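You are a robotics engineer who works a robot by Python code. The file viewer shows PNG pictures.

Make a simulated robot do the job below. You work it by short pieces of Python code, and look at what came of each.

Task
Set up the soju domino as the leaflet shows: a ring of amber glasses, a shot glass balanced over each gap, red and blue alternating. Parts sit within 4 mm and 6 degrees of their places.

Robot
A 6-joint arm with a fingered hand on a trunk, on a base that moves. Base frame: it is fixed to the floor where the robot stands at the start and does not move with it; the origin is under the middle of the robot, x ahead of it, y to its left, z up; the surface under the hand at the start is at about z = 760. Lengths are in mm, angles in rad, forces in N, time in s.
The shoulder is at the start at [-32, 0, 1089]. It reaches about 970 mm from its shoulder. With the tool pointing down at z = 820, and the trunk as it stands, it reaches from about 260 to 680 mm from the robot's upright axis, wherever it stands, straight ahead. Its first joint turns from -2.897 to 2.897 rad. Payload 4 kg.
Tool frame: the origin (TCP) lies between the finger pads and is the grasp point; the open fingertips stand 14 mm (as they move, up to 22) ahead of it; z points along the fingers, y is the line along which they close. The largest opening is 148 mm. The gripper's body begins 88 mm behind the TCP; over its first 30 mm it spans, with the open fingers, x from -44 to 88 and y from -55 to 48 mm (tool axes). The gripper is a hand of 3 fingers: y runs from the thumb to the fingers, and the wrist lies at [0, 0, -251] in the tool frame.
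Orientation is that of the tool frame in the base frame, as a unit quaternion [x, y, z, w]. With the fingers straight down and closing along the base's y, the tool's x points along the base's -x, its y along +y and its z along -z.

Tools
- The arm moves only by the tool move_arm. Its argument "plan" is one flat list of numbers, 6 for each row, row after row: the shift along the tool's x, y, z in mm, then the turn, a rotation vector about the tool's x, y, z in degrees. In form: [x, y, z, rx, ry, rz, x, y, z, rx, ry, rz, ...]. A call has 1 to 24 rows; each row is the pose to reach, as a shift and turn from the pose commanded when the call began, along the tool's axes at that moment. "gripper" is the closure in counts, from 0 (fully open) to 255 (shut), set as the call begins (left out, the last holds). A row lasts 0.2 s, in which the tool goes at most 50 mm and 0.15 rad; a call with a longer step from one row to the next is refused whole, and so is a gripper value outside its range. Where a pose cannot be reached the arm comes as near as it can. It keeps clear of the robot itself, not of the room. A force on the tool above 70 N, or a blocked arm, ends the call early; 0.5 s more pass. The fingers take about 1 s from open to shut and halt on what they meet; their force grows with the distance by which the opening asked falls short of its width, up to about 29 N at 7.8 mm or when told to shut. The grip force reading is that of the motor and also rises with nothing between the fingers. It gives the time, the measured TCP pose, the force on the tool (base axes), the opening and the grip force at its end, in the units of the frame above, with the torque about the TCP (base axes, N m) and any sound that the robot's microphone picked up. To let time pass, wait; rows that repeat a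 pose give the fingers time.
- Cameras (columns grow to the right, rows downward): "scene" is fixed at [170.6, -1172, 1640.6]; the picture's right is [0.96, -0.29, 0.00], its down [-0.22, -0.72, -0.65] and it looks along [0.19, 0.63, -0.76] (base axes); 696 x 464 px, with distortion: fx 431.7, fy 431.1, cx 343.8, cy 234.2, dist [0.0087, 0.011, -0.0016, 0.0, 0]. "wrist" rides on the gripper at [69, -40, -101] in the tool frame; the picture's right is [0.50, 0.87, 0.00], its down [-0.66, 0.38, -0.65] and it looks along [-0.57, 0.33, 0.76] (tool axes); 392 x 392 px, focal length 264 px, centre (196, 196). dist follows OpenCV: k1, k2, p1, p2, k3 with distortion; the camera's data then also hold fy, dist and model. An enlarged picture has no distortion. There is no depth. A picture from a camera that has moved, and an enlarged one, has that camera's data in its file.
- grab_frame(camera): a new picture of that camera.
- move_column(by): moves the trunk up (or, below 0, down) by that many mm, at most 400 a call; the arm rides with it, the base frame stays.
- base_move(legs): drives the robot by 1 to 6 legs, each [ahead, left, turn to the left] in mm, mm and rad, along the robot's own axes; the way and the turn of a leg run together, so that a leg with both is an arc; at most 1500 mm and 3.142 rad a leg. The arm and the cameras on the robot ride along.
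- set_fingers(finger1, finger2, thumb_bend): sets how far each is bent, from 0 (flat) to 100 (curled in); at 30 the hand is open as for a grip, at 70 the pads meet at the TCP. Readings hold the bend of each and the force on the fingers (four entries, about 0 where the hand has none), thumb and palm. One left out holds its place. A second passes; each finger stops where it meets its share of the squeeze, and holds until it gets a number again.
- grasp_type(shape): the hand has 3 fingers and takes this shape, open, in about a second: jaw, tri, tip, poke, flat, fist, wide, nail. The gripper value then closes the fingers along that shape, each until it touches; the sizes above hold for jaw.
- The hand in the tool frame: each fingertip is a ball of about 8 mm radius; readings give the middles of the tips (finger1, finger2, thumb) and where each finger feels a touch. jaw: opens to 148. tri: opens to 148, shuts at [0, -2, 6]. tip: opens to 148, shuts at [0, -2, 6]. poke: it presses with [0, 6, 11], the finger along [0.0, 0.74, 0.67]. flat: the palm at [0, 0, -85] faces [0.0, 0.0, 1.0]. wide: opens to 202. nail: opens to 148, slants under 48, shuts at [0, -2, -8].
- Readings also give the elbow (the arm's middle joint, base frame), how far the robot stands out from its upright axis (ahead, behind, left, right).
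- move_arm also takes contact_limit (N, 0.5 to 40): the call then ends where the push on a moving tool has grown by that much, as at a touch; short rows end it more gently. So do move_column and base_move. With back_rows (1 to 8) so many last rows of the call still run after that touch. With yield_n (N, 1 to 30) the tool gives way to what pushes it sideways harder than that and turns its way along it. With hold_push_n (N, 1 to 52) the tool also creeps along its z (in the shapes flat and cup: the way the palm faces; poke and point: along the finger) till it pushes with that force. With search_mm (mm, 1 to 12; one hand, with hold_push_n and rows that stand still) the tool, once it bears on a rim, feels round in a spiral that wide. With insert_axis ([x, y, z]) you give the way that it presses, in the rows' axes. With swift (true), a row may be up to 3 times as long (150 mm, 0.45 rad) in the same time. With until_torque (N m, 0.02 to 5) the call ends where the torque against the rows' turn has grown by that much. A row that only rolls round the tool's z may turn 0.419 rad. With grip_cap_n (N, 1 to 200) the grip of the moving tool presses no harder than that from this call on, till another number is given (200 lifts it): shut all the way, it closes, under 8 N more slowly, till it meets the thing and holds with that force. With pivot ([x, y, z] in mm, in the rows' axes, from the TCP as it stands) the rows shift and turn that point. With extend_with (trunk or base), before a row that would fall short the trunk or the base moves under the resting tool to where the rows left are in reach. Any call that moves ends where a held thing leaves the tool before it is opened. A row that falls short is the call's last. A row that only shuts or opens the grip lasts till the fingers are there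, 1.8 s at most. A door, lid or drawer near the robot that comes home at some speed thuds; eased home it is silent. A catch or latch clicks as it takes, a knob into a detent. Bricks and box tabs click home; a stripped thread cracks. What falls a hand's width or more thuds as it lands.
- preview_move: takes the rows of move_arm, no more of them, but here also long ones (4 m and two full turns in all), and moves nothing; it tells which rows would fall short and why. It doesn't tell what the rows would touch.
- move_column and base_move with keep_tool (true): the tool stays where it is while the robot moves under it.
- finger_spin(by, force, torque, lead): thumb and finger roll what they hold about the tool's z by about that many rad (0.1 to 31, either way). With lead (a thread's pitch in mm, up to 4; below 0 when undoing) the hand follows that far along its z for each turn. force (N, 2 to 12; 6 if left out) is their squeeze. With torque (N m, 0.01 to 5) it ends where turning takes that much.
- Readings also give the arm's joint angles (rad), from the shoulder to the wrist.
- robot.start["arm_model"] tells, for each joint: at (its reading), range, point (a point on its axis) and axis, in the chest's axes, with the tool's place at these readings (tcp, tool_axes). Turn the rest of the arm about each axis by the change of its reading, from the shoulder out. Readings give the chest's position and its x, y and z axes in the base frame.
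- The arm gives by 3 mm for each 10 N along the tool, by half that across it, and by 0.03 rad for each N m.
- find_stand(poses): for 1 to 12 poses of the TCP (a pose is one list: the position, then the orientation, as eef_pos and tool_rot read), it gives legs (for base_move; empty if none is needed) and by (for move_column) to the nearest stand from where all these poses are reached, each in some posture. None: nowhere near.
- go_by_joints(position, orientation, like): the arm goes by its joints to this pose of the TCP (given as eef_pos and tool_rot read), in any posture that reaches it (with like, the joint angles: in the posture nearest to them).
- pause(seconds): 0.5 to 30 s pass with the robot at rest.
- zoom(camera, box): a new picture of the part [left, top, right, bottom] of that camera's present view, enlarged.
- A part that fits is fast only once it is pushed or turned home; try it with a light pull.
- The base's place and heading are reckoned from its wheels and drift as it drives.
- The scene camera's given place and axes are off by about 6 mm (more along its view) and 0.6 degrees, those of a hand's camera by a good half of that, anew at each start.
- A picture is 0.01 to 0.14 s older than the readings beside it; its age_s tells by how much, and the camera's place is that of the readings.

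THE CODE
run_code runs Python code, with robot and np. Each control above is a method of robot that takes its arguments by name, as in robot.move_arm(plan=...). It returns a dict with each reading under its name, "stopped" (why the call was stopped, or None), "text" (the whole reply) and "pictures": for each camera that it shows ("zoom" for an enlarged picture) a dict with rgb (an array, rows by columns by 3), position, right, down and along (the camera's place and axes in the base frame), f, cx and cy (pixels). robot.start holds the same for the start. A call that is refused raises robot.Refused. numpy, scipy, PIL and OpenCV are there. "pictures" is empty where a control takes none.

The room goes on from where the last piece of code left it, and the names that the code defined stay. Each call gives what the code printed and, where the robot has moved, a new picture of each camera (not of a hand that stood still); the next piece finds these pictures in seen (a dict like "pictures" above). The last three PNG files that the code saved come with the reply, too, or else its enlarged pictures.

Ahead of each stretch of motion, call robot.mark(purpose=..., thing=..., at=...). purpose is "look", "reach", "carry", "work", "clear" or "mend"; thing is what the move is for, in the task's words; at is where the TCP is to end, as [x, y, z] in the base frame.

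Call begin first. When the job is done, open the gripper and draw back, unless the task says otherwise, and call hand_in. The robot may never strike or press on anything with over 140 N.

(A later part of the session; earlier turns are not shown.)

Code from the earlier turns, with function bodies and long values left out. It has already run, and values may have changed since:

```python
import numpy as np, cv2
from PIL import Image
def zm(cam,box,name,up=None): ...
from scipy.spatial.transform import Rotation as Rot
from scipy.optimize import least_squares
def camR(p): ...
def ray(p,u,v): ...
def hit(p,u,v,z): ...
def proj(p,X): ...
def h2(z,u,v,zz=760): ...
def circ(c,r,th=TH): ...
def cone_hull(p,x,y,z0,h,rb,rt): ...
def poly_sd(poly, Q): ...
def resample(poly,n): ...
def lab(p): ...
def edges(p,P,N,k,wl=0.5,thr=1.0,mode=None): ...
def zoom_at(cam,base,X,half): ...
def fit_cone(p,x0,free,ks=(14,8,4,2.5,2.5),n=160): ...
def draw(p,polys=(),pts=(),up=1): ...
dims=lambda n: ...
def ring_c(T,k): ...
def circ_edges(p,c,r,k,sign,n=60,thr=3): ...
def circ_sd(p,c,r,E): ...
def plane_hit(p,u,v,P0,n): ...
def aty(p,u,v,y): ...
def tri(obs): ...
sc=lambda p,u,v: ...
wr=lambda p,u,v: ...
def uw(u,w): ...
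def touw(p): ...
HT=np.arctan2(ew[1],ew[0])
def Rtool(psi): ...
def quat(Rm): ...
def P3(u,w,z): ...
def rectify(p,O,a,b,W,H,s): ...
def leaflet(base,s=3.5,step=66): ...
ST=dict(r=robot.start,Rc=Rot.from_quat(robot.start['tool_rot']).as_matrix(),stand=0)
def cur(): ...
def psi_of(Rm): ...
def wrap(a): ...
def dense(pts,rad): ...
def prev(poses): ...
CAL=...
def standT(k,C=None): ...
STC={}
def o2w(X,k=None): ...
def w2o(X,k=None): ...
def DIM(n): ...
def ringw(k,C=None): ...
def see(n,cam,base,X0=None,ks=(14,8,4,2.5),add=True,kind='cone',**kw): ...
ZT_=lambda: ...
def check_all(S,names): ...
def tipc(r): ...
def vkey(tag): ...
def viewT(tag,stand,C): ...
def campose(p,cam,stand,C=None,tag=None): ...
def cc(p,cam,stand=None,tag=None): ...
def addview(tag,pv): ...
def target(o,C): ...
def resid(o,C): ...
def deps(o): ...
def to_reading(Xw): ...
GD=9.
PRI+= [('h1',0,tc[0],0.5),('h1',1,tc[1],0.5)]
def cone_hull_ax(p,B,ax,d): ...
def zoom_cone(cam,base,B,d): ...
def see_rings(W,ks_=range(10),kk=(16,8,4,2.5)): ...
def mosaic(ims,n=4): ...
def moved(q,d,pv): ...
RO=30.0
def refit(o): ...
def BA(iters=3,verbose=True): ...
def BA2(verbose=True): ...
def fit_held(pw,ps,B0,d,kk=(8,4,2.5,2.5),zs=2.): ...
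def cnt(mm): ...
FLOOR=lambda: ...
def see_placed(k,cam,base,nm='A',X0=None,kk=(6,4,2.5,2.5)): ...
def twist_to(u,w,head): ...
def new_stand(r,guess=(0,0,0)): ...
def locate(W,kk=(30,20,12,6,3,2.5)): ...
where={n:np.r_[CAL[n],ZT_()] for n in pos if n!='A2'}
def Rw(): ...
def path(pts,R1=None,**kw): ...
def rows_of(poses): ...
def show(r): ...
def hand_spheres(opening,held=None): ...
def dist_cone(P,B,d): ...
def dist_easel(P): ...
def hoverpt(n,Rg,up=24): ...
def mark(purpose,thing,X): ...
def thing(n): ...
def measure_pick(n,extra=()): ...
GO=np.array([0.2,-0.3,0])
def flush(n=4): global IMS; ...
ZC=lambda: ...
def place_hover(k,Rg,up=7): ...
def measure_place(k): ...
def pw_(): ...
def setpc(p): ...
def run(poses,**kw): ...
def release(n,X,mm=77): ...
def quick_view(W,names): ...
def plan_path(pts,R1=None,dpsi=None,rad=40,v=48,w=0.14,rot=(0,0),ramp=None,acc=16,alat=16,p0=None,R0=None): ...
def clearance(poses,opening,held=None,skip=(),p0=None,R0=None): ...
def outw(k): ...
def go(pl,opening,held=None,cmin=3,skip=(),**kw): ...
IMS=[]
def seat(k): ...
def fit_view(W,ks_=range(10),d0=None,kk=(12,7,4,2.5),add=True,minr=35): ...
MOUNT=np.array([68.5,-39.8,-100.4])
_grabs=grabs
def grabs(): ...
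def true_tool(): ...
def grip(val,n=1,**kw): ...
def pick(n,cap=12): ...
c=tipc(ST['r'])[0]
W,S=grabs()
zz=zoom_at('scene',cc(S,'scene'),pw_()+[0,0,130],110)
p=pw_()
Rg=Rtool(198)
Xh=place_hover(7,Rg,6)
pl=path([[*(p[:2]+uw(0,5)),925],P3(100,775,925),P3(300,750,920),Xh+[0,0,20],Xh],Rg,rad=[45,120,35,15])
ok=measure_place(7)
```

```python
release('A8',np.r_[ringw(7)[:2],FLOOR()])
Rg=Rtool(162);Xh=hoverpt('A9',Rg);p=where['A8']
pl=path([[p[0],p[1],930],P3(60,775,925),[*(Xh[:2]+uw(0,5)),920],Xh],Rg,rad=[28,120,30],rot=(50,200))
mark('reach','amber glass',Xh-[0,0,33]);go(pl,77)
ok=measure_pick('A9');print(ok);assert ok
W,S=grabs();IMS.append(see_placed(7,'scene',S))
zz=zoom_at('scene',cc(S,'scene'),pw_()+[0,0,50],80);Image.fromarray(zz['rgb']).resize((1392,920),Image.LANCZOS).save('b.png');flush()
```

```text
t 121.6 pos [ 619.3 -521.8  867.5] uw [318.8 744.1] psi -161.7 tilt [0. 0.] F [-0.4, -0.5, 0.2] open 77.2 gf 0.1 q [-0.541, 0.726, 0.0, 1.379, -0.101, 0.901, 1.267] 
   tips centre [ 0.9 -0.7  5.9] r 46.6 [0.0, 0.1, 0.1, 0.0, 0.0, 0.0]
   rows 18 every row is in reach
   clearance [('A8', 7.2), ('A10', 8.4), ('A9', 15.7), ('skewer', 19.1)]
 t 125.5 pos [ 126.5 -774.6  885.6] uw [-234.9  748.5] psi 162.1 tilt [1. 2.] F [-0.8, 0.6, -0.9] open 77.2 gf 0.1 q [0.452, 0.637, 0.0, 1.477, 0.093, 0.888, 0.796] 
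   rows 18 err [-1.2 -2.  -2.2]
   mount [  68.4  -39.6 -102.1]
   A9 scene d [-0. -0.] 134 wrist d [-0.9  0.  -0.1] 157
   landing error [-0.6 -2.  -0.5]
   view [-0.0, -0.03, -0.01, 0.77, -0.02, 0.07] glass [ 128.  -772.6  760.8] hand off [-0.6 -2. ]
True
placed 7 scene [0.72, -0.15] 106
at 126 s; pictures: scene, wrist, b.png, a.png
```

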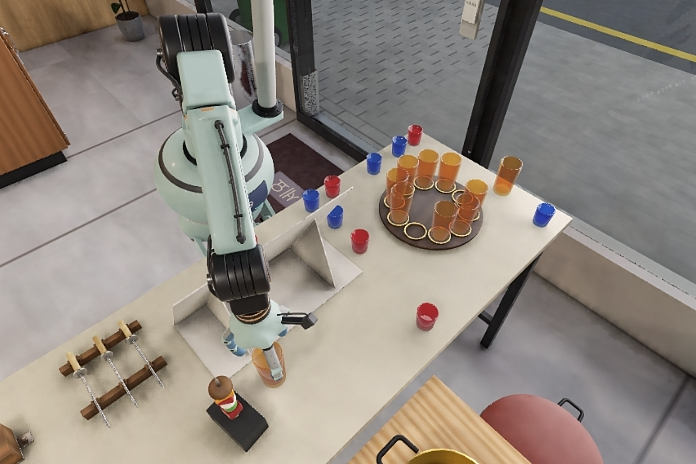

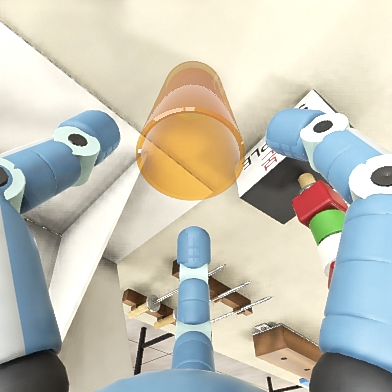

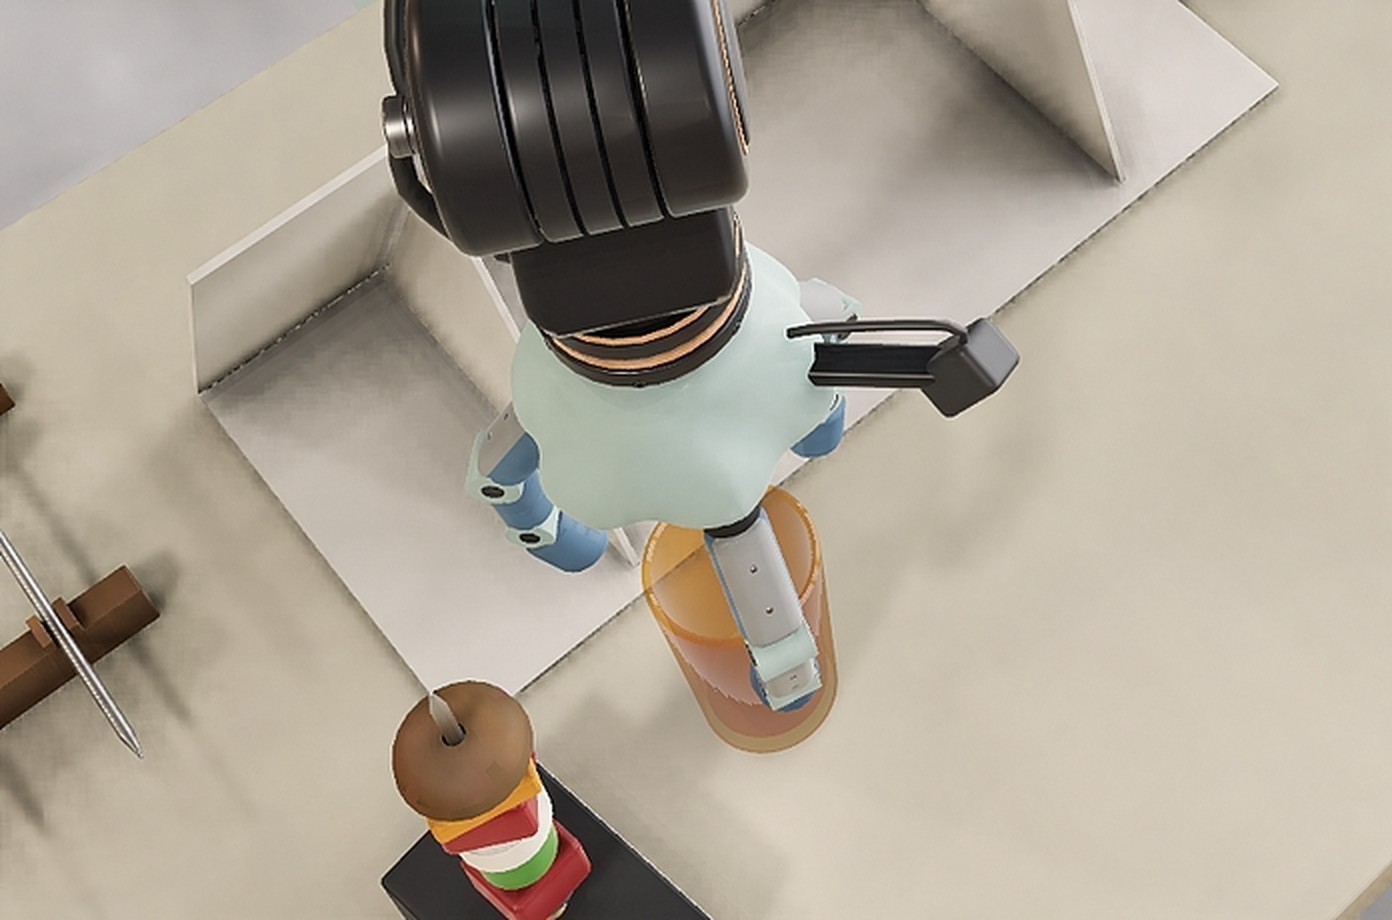

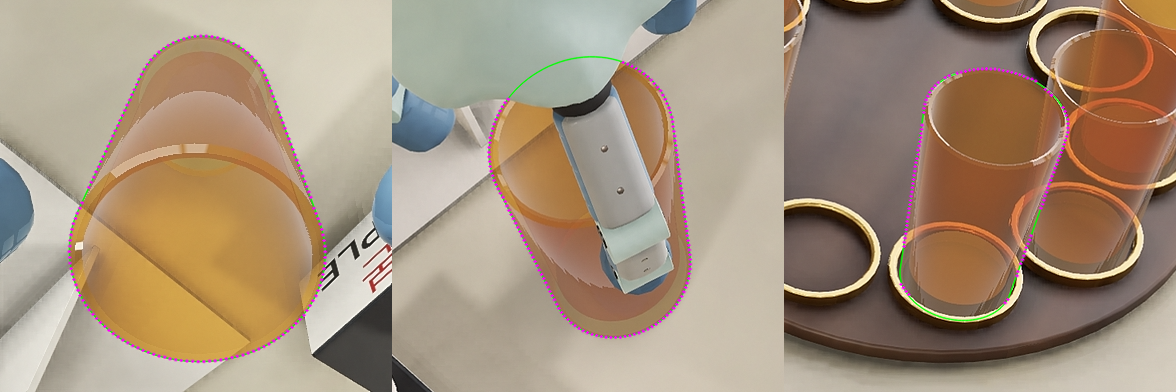

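```python
pick('A9');p=pw_();Rg=Rtool(162);Xh=place_hover(6,Rg,6);o6=outw(6)
pl=path([[*(p[:2]+uw(3,5)),920],P3(60,765,920),[*(Xh+o6*55)[:2],918],Xh+[0,0,26],Xh],Rg,rad=[45,120,40,20])
mark('carry','amber glass',Xh-[0,0,11]);go(pl,58,'A9',4)
ok=measure_place(6);print(ok)
if ok: print(seat(6))
flush()
```

```text
clearance [('skewer', 13.2), ('easel', 43.1)]
 t 126.5 pos [ 128.2 -771.4  854.9] uw [-231.9  746.4] psi 162.1 tilt [1. 2.] F [-0.3, 0.0, 0.4] open 77.2 gf 0.1 q [0.445, 0.684, 0.0, 1.497, 0.096, 0.82, 0.796] 
   rows 3 err [0.7 1.7 0.1]
 t 128.2 pos [ 128.2 -771.4  854.7] uw [-231.9  746.4] psi 162.1 tilt [ 2. -1.] F [-0.8, -1.2, 0.1] open 52.9 gf 12.0 q [0.445, 0.684, 0.0, 1.497, 0.096, 0.82, 0.796] 
   tips centre [-0.6  1.3  5.7] r 34.2 [10.1, 10.5, 0.0, 0.0, 10.3, 0.1]
   rows 17 every row is in reach
   clearance [('A8', 6.7), ('A6', 7.8), ('skewer', 15.5), ('easel', 37.3)]
 t 132.1 pos [ 565.4 -490.   879.5] uw [284.9 691.5] psi 162.1 tilt [ 2. -1.] F [-0.2, 0.1, -1.6] open 52.9 gf 11.8 q [-0.538, 0.565, 0.0, 1.66, -0.113, 0.782, 1.915] 
   rows 17 err [-0.5 -0.7  2.5]
   rings [-0.32, -0.02, -0.01, 0.21, 1.92, 1.21] [(3, 32), (4, 34), (5, 32), (6, 48), (7, 19)]
   landing error [-0.5 -0.3  2.9]
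held: bottom [564.62, -490.03, 787.16] tilt % [-0.93, 0.4] inl [159, 154]
   view [0.02, 0.0, -0.01, -0.07, 0.53, 0.04] vs expected [0.5 0.1 1.3] OFFSET [ 0.1 -0.3 10.1]
True
 t 133.9 pos [ 564.  -489.4  864.8] uw [283.9 690.2] psi 162.1 tilt [ 2. -1.] F [-0.6, 0.5, -0.4] open 53.5 gf 11.6 q [-0.536, 0.588, 0.0, 1.667, -0.117, 0.752, 1.916] STOP stopped in row 6: the force on the tool changed by as much as was asked; the commanded pos
   rows 6 err [-1.1  0.1  1.3]
   rings [-0.28, -0.01, 0.07, 0.89, 2.92, 1.2] [(4, 34), (5, 22), (6, 51), (7, 21)]
   landing error [0. 0. 0.]
held: bottom [565.19, -490.6, 773.18] tilt % [-2.28, 1.55] inl [147, 86]
   seated offset [-0.4  0.  -4.4] by fit [ 0.7 -0.8 -3.8] F [-0.6, 0.5, -0.4]
True
at 134 s; pictures: scene, wrist, a.png
```

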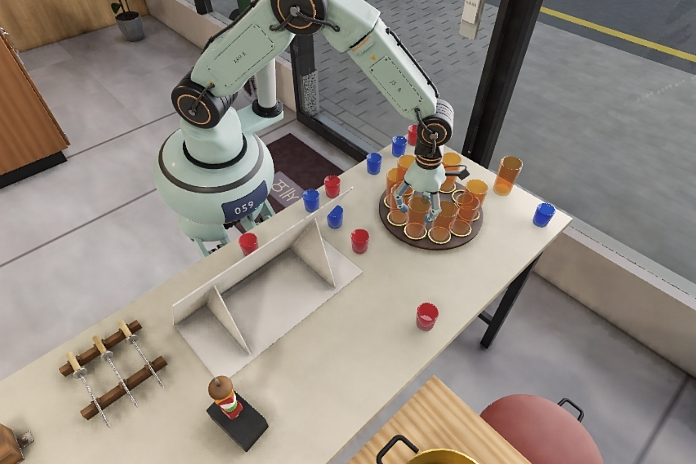

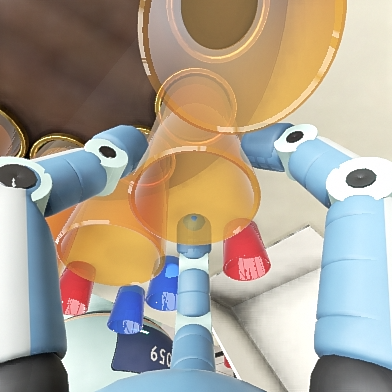

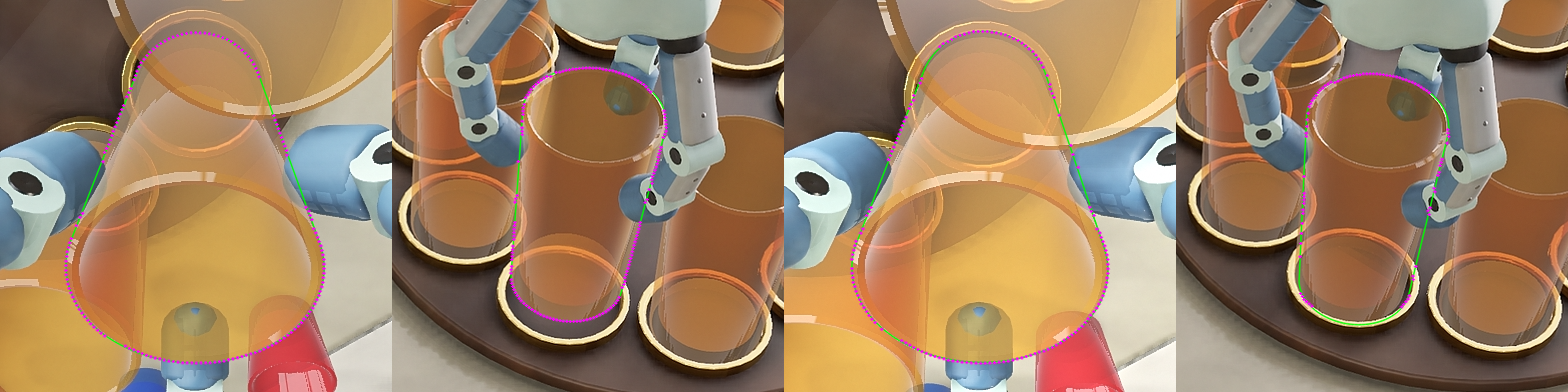

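```python
release('A9',np.r_[ringw(6)[:2],FLOOR()])
p=where['A9'];Rg=Rtool(186)
pl=path([[p[0],p[1],925],P3(270,735,955)],Rg,rad=[28],rot=(45,1))
mark('reach','amber glass',where['A1']+[0,0,94]);go(pl,77)
W,S=grabs();IMS.append(see_placed(6,'scene',S));flush()
leg=twist_to(395,257,HT);leg[2]=0.;print(leg)
r=robot.base_move(legs=[leg]);ST['r']=r;print(r['text'])
print(touw(o2w(np.r_[r['robot x, y, heading'][:2],0])))
```

```text
t 135.0 pos [ 564.  -489.4  864.9] uw [283.9 690.2] psi 162.1 tilt [ 2. -1.] F [0.7, 0.8, 0.0] open 77.2 gf 0.0 q [-0.536, 0.588, 0.0, 1.667, -0.117, 0.752, 1.916] 
   tips centre [0.  0.4 5.4] r 46.4 [0.0, 0.1, 0.0, 0.0, 0.1, 0.0]
   rows 7 every row is in reach
   clearance [('A6', 7.0), ('A8', 7.8), ('A9', 7.8), ('A10', 59.6)]
 t 136.8 pos [ 569.9 -533.9  955.8] uw [269.3 732.6] psi -174.0 tilt [7. 5.] F [-0.2, -0.3, 0.4] open 77.2 gf 0.1 q [-0.485, 0.515, 0.0, 1.489, -0.082, 0.997, 1.405] 
   rows 7 err [-1.2  1.3  0.8]
placed 6 scene [-1.45, 0.06] 92
[-1.3119768987954656, 384.993648384651, 0.0]
t: 144.8
eef_pos: [889.6, -383.8, 956.8]
tool_rot: [0.976, -0.217, 0.002, -0.002]
force: [0.1, 0.0, 0.4]
wrist_torque: [0.0, 0.0, -0.01]
gripper_width: 77.2
grasp_force: 0.1
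shape: jaw
bend: [49.0, 49.0, 49.0]
finger forces: [0.1, 0.0, 0.1, 0.0, 0.0, 0.0]
fingertips: [[40.2, 23.5, 6.3], [-39.9, 24.0, 4.7], [-0.1, -46.0, 5.2]]
joint angles: [-0.485, 0.515, 0.0, 1.489, -0.084, 0.995, 1.408]
elbow: [630.0, -207.8, 1359.3]
trunk travel left (down, up): [-241.0, 76.0]
robot x, y, heading: [451.9, -66.0, -1.123]
stands out: [554.0, 297.0, 359.0, 260.0]
chest position: [424.2, -9.8, 1093.2]
chest axes: [[0.4261, -0.8904, -0.1599], [0.902, 0.4317, 0.0], [0.069, -0.1443, 0.9871]]
stops so far: 1
stopped in leg 1: the robot was blocked (the scanner: something stands in the base's way); the commanded pose is now the measured one
[373.4 255.7]
at 145 s; pictures: scene, wrist, a.png
```

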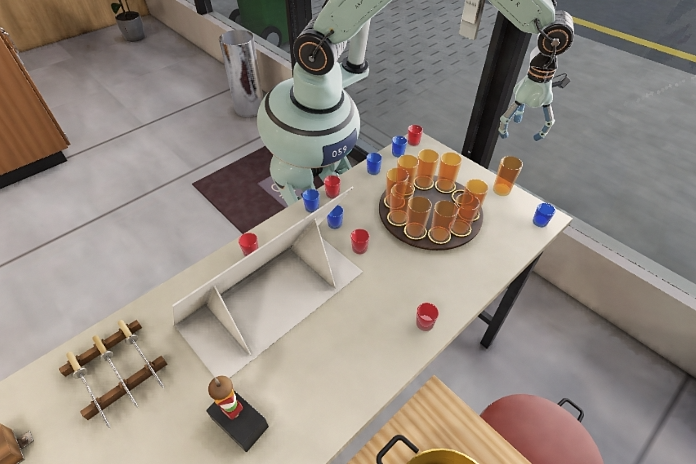

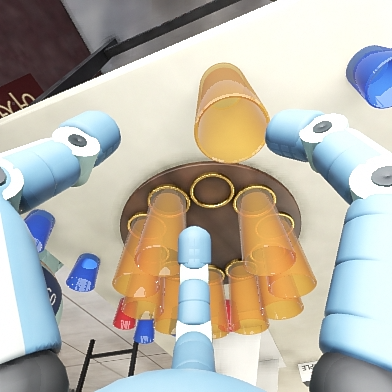

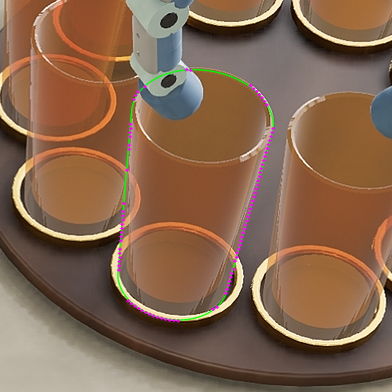

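```python
def new_stand(r):
    c=np.array(r['eef_pos'],float);g=(o2w(c)-c)[:2];yaw=CAL['st%d'%ST['stand']][2]
    k=ST['stand']+1;ST['stand']=k;STC[k]=c[:2];CAL['st%d'%k]=np.r_[g,yaw]
    PRI.extend([('st%d'%k,0,g[0],15),('st%d'%k,1,g[1],15),('st%d'%k,2,yaw,2)]);ST['Rc']=Rot.from_quat(r['tool_rot']).as_matrix();ST['pc']=None
def locate_cones(W,names,kk=(12,8,5,3,2,2),rings=()):
    z=W;q=cc(z,'wrist');pv=o2w(cur()[0]);d=np.zeros(3);D=lambda v:np.array([0,0,v[2],v[0],v[1],0]);ro=RO*CAL['sA'][0]
    for kx in kk:
        Es=[edges(q,*resample(cone_hull(moved(q,D(d),pv),*where[n],*DIM(n)),100),kx) for n in names]
        Er=[circ_edges(moved(q,D(d),pv),ringw(k),ro,min(kx,4),-1,n=50) for k in rings] if kx<=5 else []
        f=lambda v:np.concatenate([poly_sd(cone_hull(moved(q,D(v),pv),*where[n],*DIM(n)),E) for n,E in zip(names,Es) if len(E)]+[circ_sd(moved(q,D(v),pv),ringw(k),ro,E) for k,E in zip(rings,Er) if len(E)]+[v/[15,15,1.5]])
        r=least_squares(f,d,loss='cauchy',f_scale=max(.5,kx/5));d=r.x
    print('locate',d,(abs(r.fun)<0.7).sum(),len(r.fun));CAL['st%d'%ST['stand']]+=d;q=cc(z,'wrist')
    return draw(q,[cone_hull(q,*where[n],*DIM(n)) for n in names]+[proj(q,circ(ringw(k),ro)) for k in rings],up=3)
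new_stand(r);W,S=grabs()
Image.fromarray(locate_cones(W,['A1','B3','B2'],rings=(0,1,9))).save('b.png')
IMS=[see(n,'wrist',W)[1] for n in ('A1','B3','B2')];fit_view(W)
SD=BA2();flush()
for n in ('A1','B1','B2','B3','B4','B5','R1','R2','R3','R4','R5'): where[n]=np.r_[CAL[n],ZT_()]
print('base',touw(o2w(np.r_[r['robot x, y, heading'][:2],0])))
```

```text
locate [-1.  -0.1  0.1] 296 371
A1 wrist fit [ 877.  -401.8  760.1] d [-1.3 -0.7 -0.7] inl 147
B3 wrist fit [ 913.5 -545.8  759.8] d [-0.1  0.3 -1. ] inl 90
B2 wrist fit [ 543.8 -209.5  760.2] d [ 0.1 -0.5 -0.7] inl 154
   rings [0.02, -0.04, -0.06, 1.69, 0.55, 1.82] [(0, 85), (1, 55), (2, 28), (3, 12), (4, 16), (5, 31), (6, 43), (7, 7), (8, 24), (9, 51)]
scene [0.062, -0.347, -0.213, -4.606, -2.934, -2.824] +- [0.04, 0.07, 0.05, 1.48, 1.86, 2.1]
wrist [-0.033, -0.084, 0.031, 1.468, -1.144, -0.312] +- [0.04, 0.06, 0.05, 0.33, 1.67, 1.92]
zt [760.479] +- [2.54]
sA [1.004] +- [0.0]
sS [1.005] +- [0.0]
tray [640.937, -419.979, 6.419, 16.567, 103.547] +- [0.53, 0.58, 0.08, 0.16, 0.09]
st1 [2.394, 7.16, 1.006] +- [0.49, 0.52, 0.06]
st2 [2.789, 13.723, 1.083] +- [1.3, 1.44, 0.17]
rms [0.27, 0.5, 0.25] []
base [373.5 255.6]
at 145 s; pictures: b.png, a.png
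```

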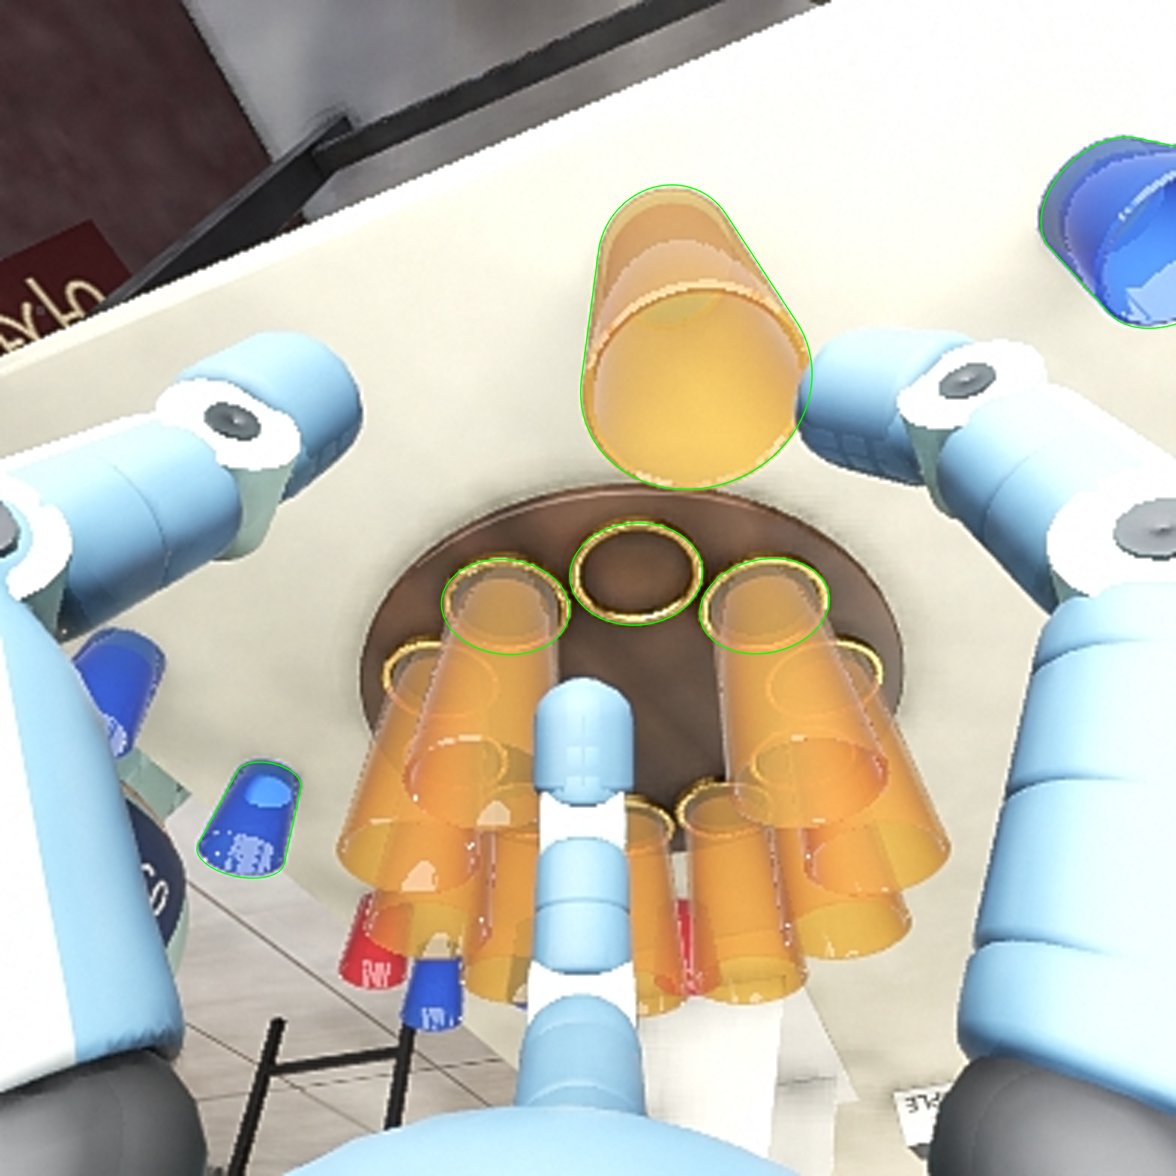

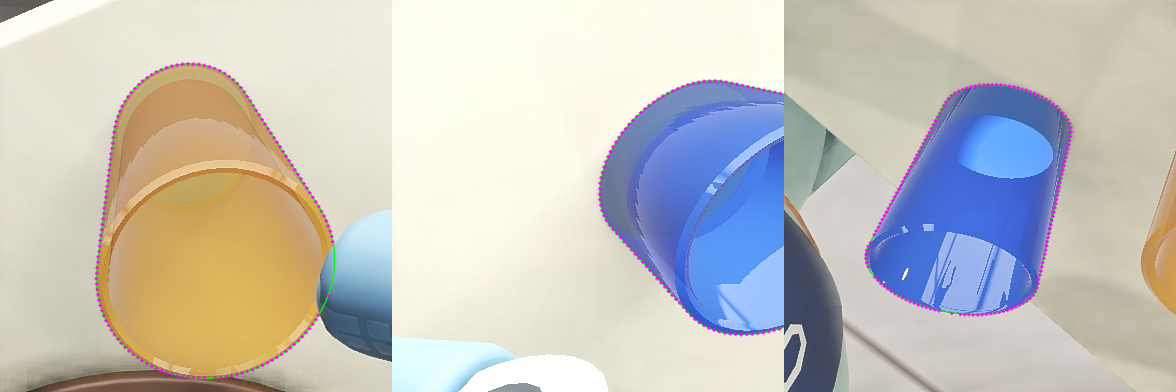

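```python
ST['pc']=None
Rg=Rtool(186);Xh=hoverpt('A1',Rg)
pl=path([Xh+[0,0,28],Xh],Rg,rad=25)
mark('reach','amber glass',Xh-[0,0,33]);go(pl,77)
ok=measure_pick('A1');print(ok);assert ok
pick('A1');p=pw_();Xh=place_hover(0,Rg,6);o0=outw(0)
pl=path([[p[0],p[1],902],[*(Xh+o0*50)[:2],905],Xh+[0,0,22],Xh],Rg,rad=[30,30,18],v=36)
mark('carry','amber glass',Xh-[0,0,11]);go(pl,58,'A1',4)
ok=measure_place(0);print(ok)
if ok: print(seat(0))
flush(3)
```

```text
rows 5 every row is in reach
   clearance [('A1', 15.7), ('A5', 78.2), ('A7', 85.1), ('B3', 100.3)]
 t 146.2 pos [ 876.1 -401.9  887.9] uw [601.9 752.3] psi -173.9 tilt [ 2. -2.] F [0.4, -0.4, 0.4] open 77.2 gf 0.1 q [-0.419, 0.621, 0.0, 1.499, -0.087, 0.873, 1.353] 
   rows 5 err [-1.9 -0.7  0.3]
   mount [  69.   -40.5 -100.4]
   A1 scene d [0.4 0.3] 149 wrist d [-0.6  0.7  0.3] 147
   landing error [-0.6 -1.   0. ]
   view [-0.02, -0.03, 0.01, 0.5, -0.6, -0.23] glass [ 878.3 -401.   760.6] hand off [-0.6 -1. ]
True
   clearance [('A5', 63.1), ('A7', 71.2), ('B3', 82.3), ('A10', 124.8)]
 t 147.2 pos [ 877.1 -400.9  854.5] uw [603.2 751.8] psi -173.9 tilt [ 1. -4.] F [-0.3, 0.5, 0.1] open 77.2 gf 0.1 q [-0.417, 0.679, 0.0, 1.504, -0.093, 0.812, 1.358] 
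   rows 3 err [-0.8  0.6 -0.2]
 t 148.9 pos [ 876.9 -400.8  854.2] uw [603.1 751.6] psi -173.9 tilt [ 2. -2.] F [0.6, 0.6, -0.1] open 54.1 gf 11.9 q [-0.415, 0.679, 0.0, 1.504, -0.093, 0.812, 1.358] 
   tips centre [-0.7 -0.2  4.7] r 34.1 [10.1, 9.3, 0.0, 0.0, 10.1, 0.0]
   rows 9 every row is in reach
   clearance [('A5', 7.2), ('A7', 8.1), ('A10', 62.7), ('A3', 63.5)]
 t 151.2 pos [ 742.  -408.4  878.6] uw [479.2 697.9] psi -173.9 tilt [-0. -2.] F [-0.3, 0.2, -1.9] open 53.3 gf 11.9 q [-0.227, 0.445, 0.0, 1.871, -0.061, 0.668, 1.154] 
   rows 9 err [-2.4  0.5  1.4]
   rings [0.05, -0.09, -0.04, 1.84, 0.24, 2.08] [(0, 53), (1, 44), (2, 3), (3, 19), (4, 51), (5, 25), (6, 42), (7, 11), (8, 0), (9, 39)]
   landing error [-0.8  0.2  0.4]
held: bottom [743.27, -407.69, 784.91] tilt % [0.54, 0.08] inl [164, 130]
   view [0.01, 0.02, -0.03, 1.65, 0.37, 1.03] vs expected [0.3 0.7 1.4] OFFSET [-0.6  0.7  7.9]
True
 t 153.2 pos [ 741.1 -407.8  866.6] uw [478.7 696.9] psi -173.9 tilt [ 2. -2.] F [1.0, -0.1, -1.1] open 53.5 gf 12.3 q [-0.225, 0.468, 0.0, 1.873, -0.063, 0.642, 1.155] STOP stopped in row 6: the force on the tool changed by as much as was asked; the commanded pos
   rows 6 err [-2.9  1.6  3.2]
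   rings [0.04, -0.03, 0.0, 1.3, 0.04, 0.36] [(0, 53), (1, 44), (2, 2), (3, 13), (4, 47), (5, 27), (6, 38), (7, 13), (8, 1), (9, 38)]
   landing error [0. 0. 0.]
held: bottom [744.25, -407.56, 772.82] tilt % [-1.01, -0.32] inl [156, 121]
   seated offset [-0.3  0.4 -4. ] by fit [ 0.4  0.8 -4.2] F [1.0, -0.1, -1.1]
True
at 153 s; pictures: scene, wrist, a.png
```

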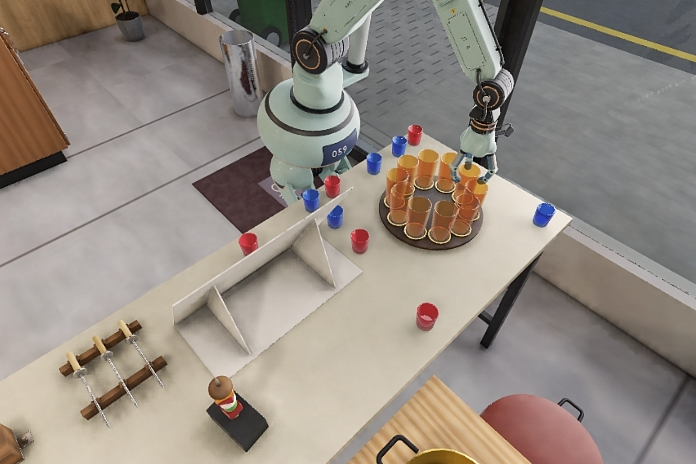

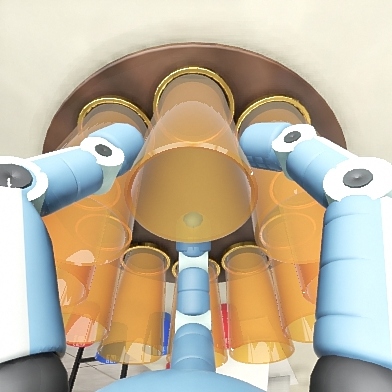

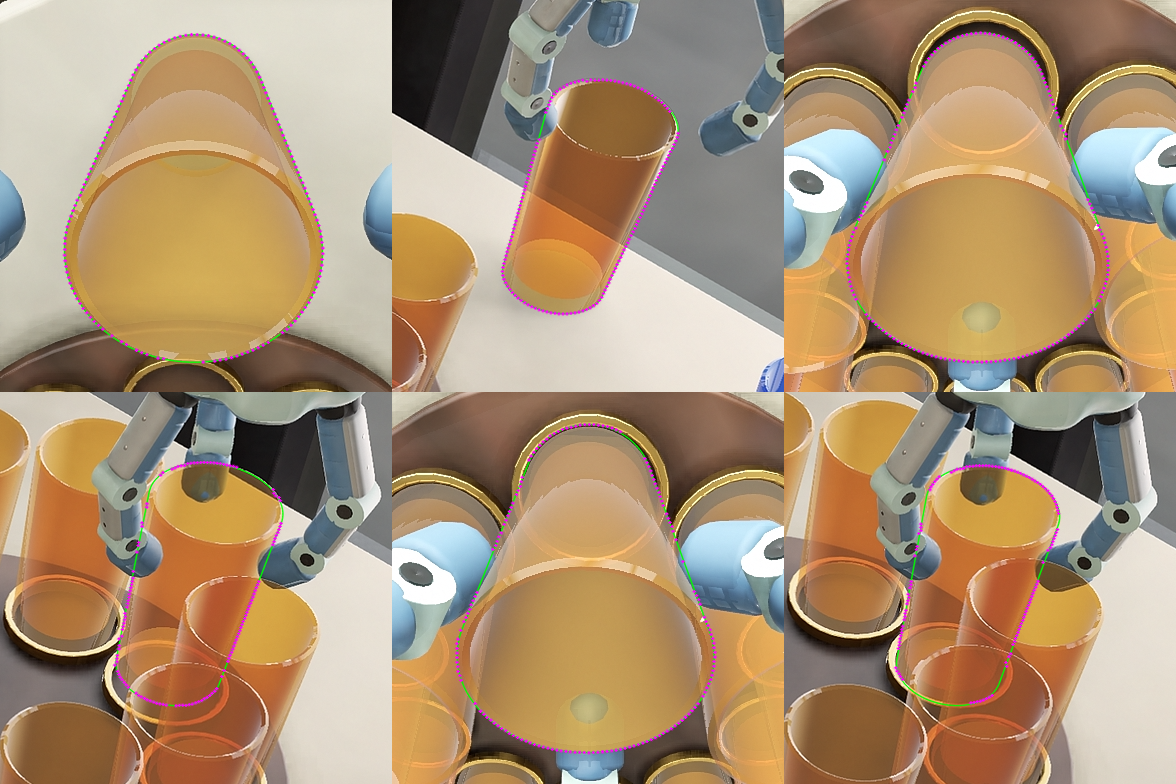

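```python
release('A1',np.r_[ringw(0)[:2],FLOOR()])
p=where['A1'];Rg=Rtool(180);Xh=hoverpt('B3',Rg)
pl=path([[p[0],p[1],925],[*(Xh[:2]-uw(5,14)),905],Xh+[0,0,20],Xh],Rg,rad=[28,50,15],rot=(45,30))
mark('reach','blue shot glass',Xh-[0,0,33]);go(pl,77)
ok=measure_pick('B3');print(ok)
W,S=grabs()
RING_OF={'A2':4,'A3':2,'A4':3,'A5':9,'A6':5,'A7':1,'A10':8,'A8':7,'A9':6,'A1':0}
flush()
zz=robot.zoom(camera='scene',box=[368,138,500,252])['pictures']['zoom'];q=cc(zz,'scene')
Image.fromarray(draw(q,[proj(q,circ(np.r_[ringw(k)[:2],FLOOR()+DIM('A')[0]],DIM('A')[2])) for k in range(10)],up=2)).save('b.png')
```

```text
t 154.3 pos [ 741.1 -407.8  866.6] uw [478.7 696.9] psi -173.9 tilt [ 2. -2.] F [0.3, -0.1, -0.5] open 77.2 gf 0.1 q [-0.225, 0.469, 0.0, 1.873, -0.063, 0.642, 1.155] 
   tips centre [ 0.3 -0.7  6. ] r 46.1 [0.0, 0.0, 0.0, 0.0, 0.1, 0.0]
   rows 12 every row is in reach
   clearance [('A5', 7.4), ('A1', 7.6), ('A7', 8.5), ('B3', 20.1)]
 t 157.1 pos [ 912.  -546.2  834.6] uw [569.2 897.3] psi 179.9 tilt [1. 2.] F [-0.4, -1.2, 0.0] open 77.6 gf 0.1 q [-0.288, 1.091, 0.0, 0.693, -0.047, 1.206, 1.292] 
   rows 12 err [-2.  -0.7 -0.7]
   mount [  69.1  -41.  -100.1]
   B3 scene d [-0.3 -0.4] 155 wrist d [-0.4 -0.4 -0.5] 160
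   landing error [-0.6  0.5 -0.7]
   view [0.01, -0.0, -0.01, 0.34, 0.37, 0.37] glass [ 914.3 -545.4  760.3] hand off [-0.5  0.5]
True
at 157 s; pictures: scene, wrist, a.png, b.png
```

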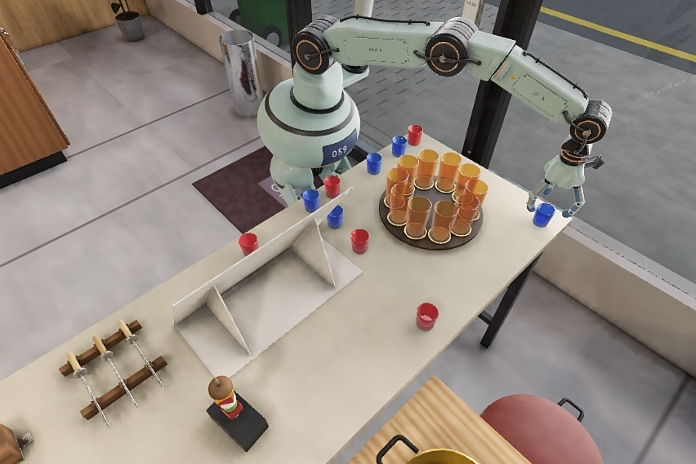

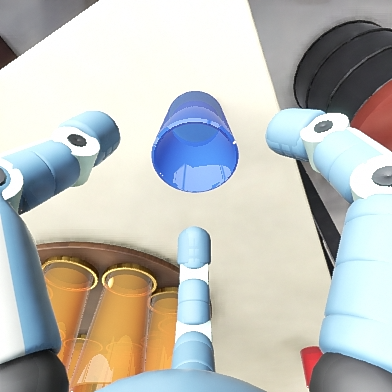

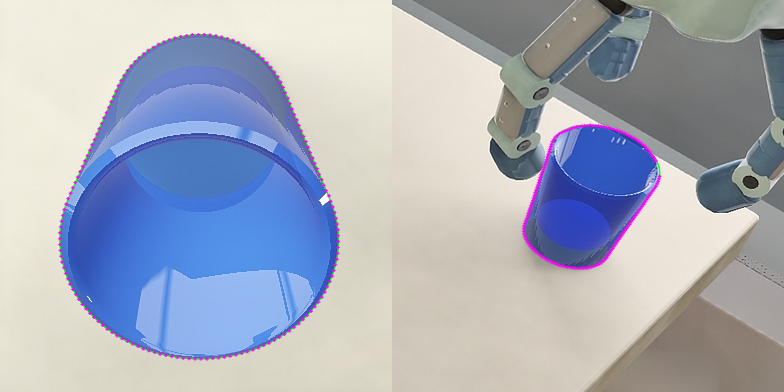

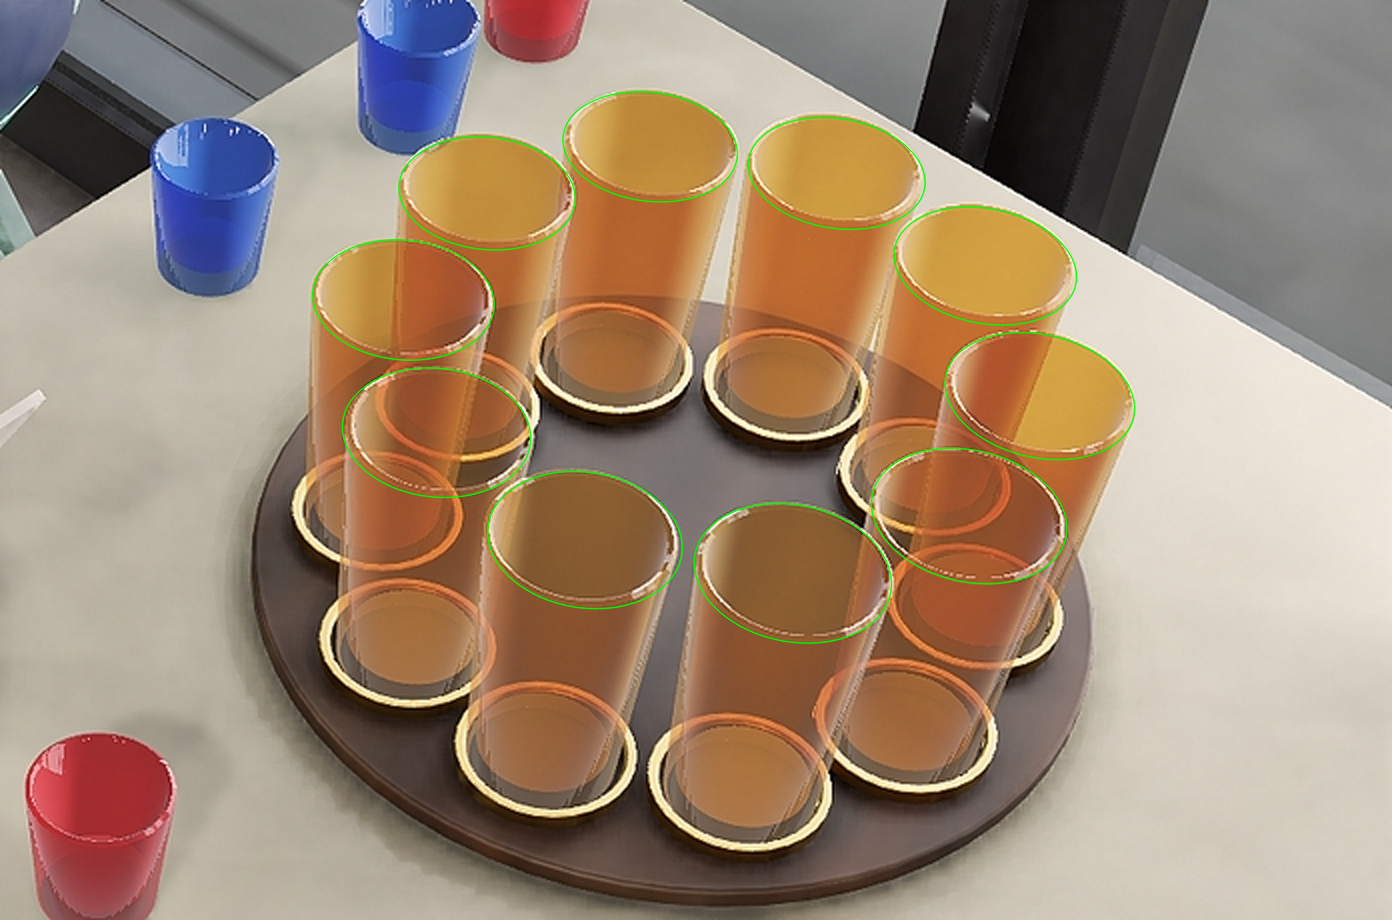

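```python
RIM=lambda: ZT_()+11.8+DIM('A')[0]
def gap(j): return np.r_[(ringw(j)[:2]+ringw(j+1)[:2])/2,RIM()]
def gout(j): return outw(j+0.5)
def pick(n,cap=12,opening=None):
    Rg=Rw();d=DIM(n);X=np.r_[ST['pick'][:2],ST['pick'][2]+d[0]-GD]-Rg@GO
    Xc=X+0.25*np.clip(ST.get('land',np.zeros(3)),-2.5,2.5)*[1,1,0]
    pl=path([Xc+[0,0,14],Xc],Rg,rad=12,v=20)
    c=clearance(pl,ST['r']['gripper_width'],skip=[n]);assert c>2
    r=run(pl,**({} if opening is None else dict(gripper=cnt(opening))));assert not r['stopped'];setpc(X)
    r=grip(255,n=2,grip_cap_n=cap);c,rad=tipc(r)
    ST['hold']=np.r_[c[:2],d[0]-GD];ST['held']=n;ST['zpick']=r['eef_pos'][2]
    setpc(np.r_[(ST['pick']-Rg@np.r_[c[:2],0])[:2],X[2]])
    assert abs(rad-(d[2]+4.8))<2.5 and min(np.array(r['finger forces'])[[0,1,4]])>2,'grip odd'
    # where the glass sits in the hand, from the wrist camera, while it still stands on the table
    W,S=grabs();addview(r['t'],np.array(W['position'])+[0,0,50]);p,Rm=true_tool();B0=p+Rm@ST['hold']
    pw=zoom_cone('wrist',W,B0,d);q=cc(pw,'wrist');x,E,res=fit_cone(q,[*B0,*d],[0,1],ks=(14,8,4,2.5));x,E,res=fit_cone(q,x,[0,1,2],ks=(3,2.5))
    h=Rm.T@(x[:3]-p);print('   hold by tips',ST['hold'],'by camera',h,(abs(res)<1).sum())
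    if (abs(res)<1).sum()>100 and np.abs(h-ST['hold']).max()<3.5: ST['hold']=h;setpc(ST['pick']-Rg@h)
pick('B3',cap=8,opening=64)
p=pw_();Rg=Rtool(180);Xh=gap(8)+[0,0,6]-Rg@ST['hold']
pl=path([[*(p[:2]-uw(4,10)),860],[*(Xh+gout(8)*70)[:2],950],[Xh[0],Xh[1],950],Xh],Rg,rad=[35,40,20],v=42)
mark('carry','blue shot glass',Xh-[0,0,6]);go(pl,47,'B3',5)
W,S=grabs();addview(ST['r']['t'],np.array(W['position'])+[0,0,50])
zw=robot.zoom(camera='wrist',box=[66,0,326,260])['pictures']['zoom'];q=cc(zw,'wrist');dA=DIM('A')
rims=lambda q,ks=range(10):[proj(q,circ(np.r_[ringw(k)[:2],RIM()],dA[2])) for k in ks]
Image.fromarray(draw(q,rims(q,(7,8,9,6,5)),up=3)).save('b.png')
zs=zoom_at('scene',cc(S,'scene'),gap(8)+[0,0,20],39);Image.fromarray(zs['rgb']).resize((1392,920),Image.LANCZOS).save('c.png')
```

```text
clearance [('A5', 93.6), ('A10', 122.0), ('A1', 127.6), ('easel', 476.6)]
 t 158.2 pos [ 914.  -545.3  803.3] uw [571.4 897.3] psi 179.9 tilt [1. 2.] F [0.0, -0.3, 0.4] open 62.6 gf 0.1 q [-0.286, 1.147, 0.0, 0.668, -0.047, 1.173, 1.292] 
   rows 3 err [0.2 0.1 1.1]
 t 160.1 pos [ 914.  -545.2  803.1] uw [571.4 897.3] psi 179.9 tilt [1. 2.] F [-0.4, 0.0, -0.4] open 41.6 gf 6.5 q [-0.286, 1.147, 0.0, 0.668, -0.047, 1.173, 1.292] 
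   tips centre [-1.1  0.5  5.8] r 28.0 [6.1, 6.0, 0.0, 0.1, 6.0, 0.0]
   hold by tips [-1.1  0.5 41.8] by camera [-1.7  0.1 41.3] 129
   rows 12 every row is in reach
   clearance [('A5', 5.8), ('A10', 5.8), ('A1', 43.1), ('A8', 44.5)]
 t 162.9 pos [ 706.2 -492.3  923.1] uw [409.6 756.7] psi 179.9 tilt [1. 2.] F [1.0, -1.0, -1.2] open 40.1 gf 7.5 q [-0.068, 0.464, 0.0, 1.658, -0.012, 0.86, 1.066] 
   rows 12 err [-2.7  1.2  0.4]
at 163 s; pictures: scene, wrist, b.png, c.png
```

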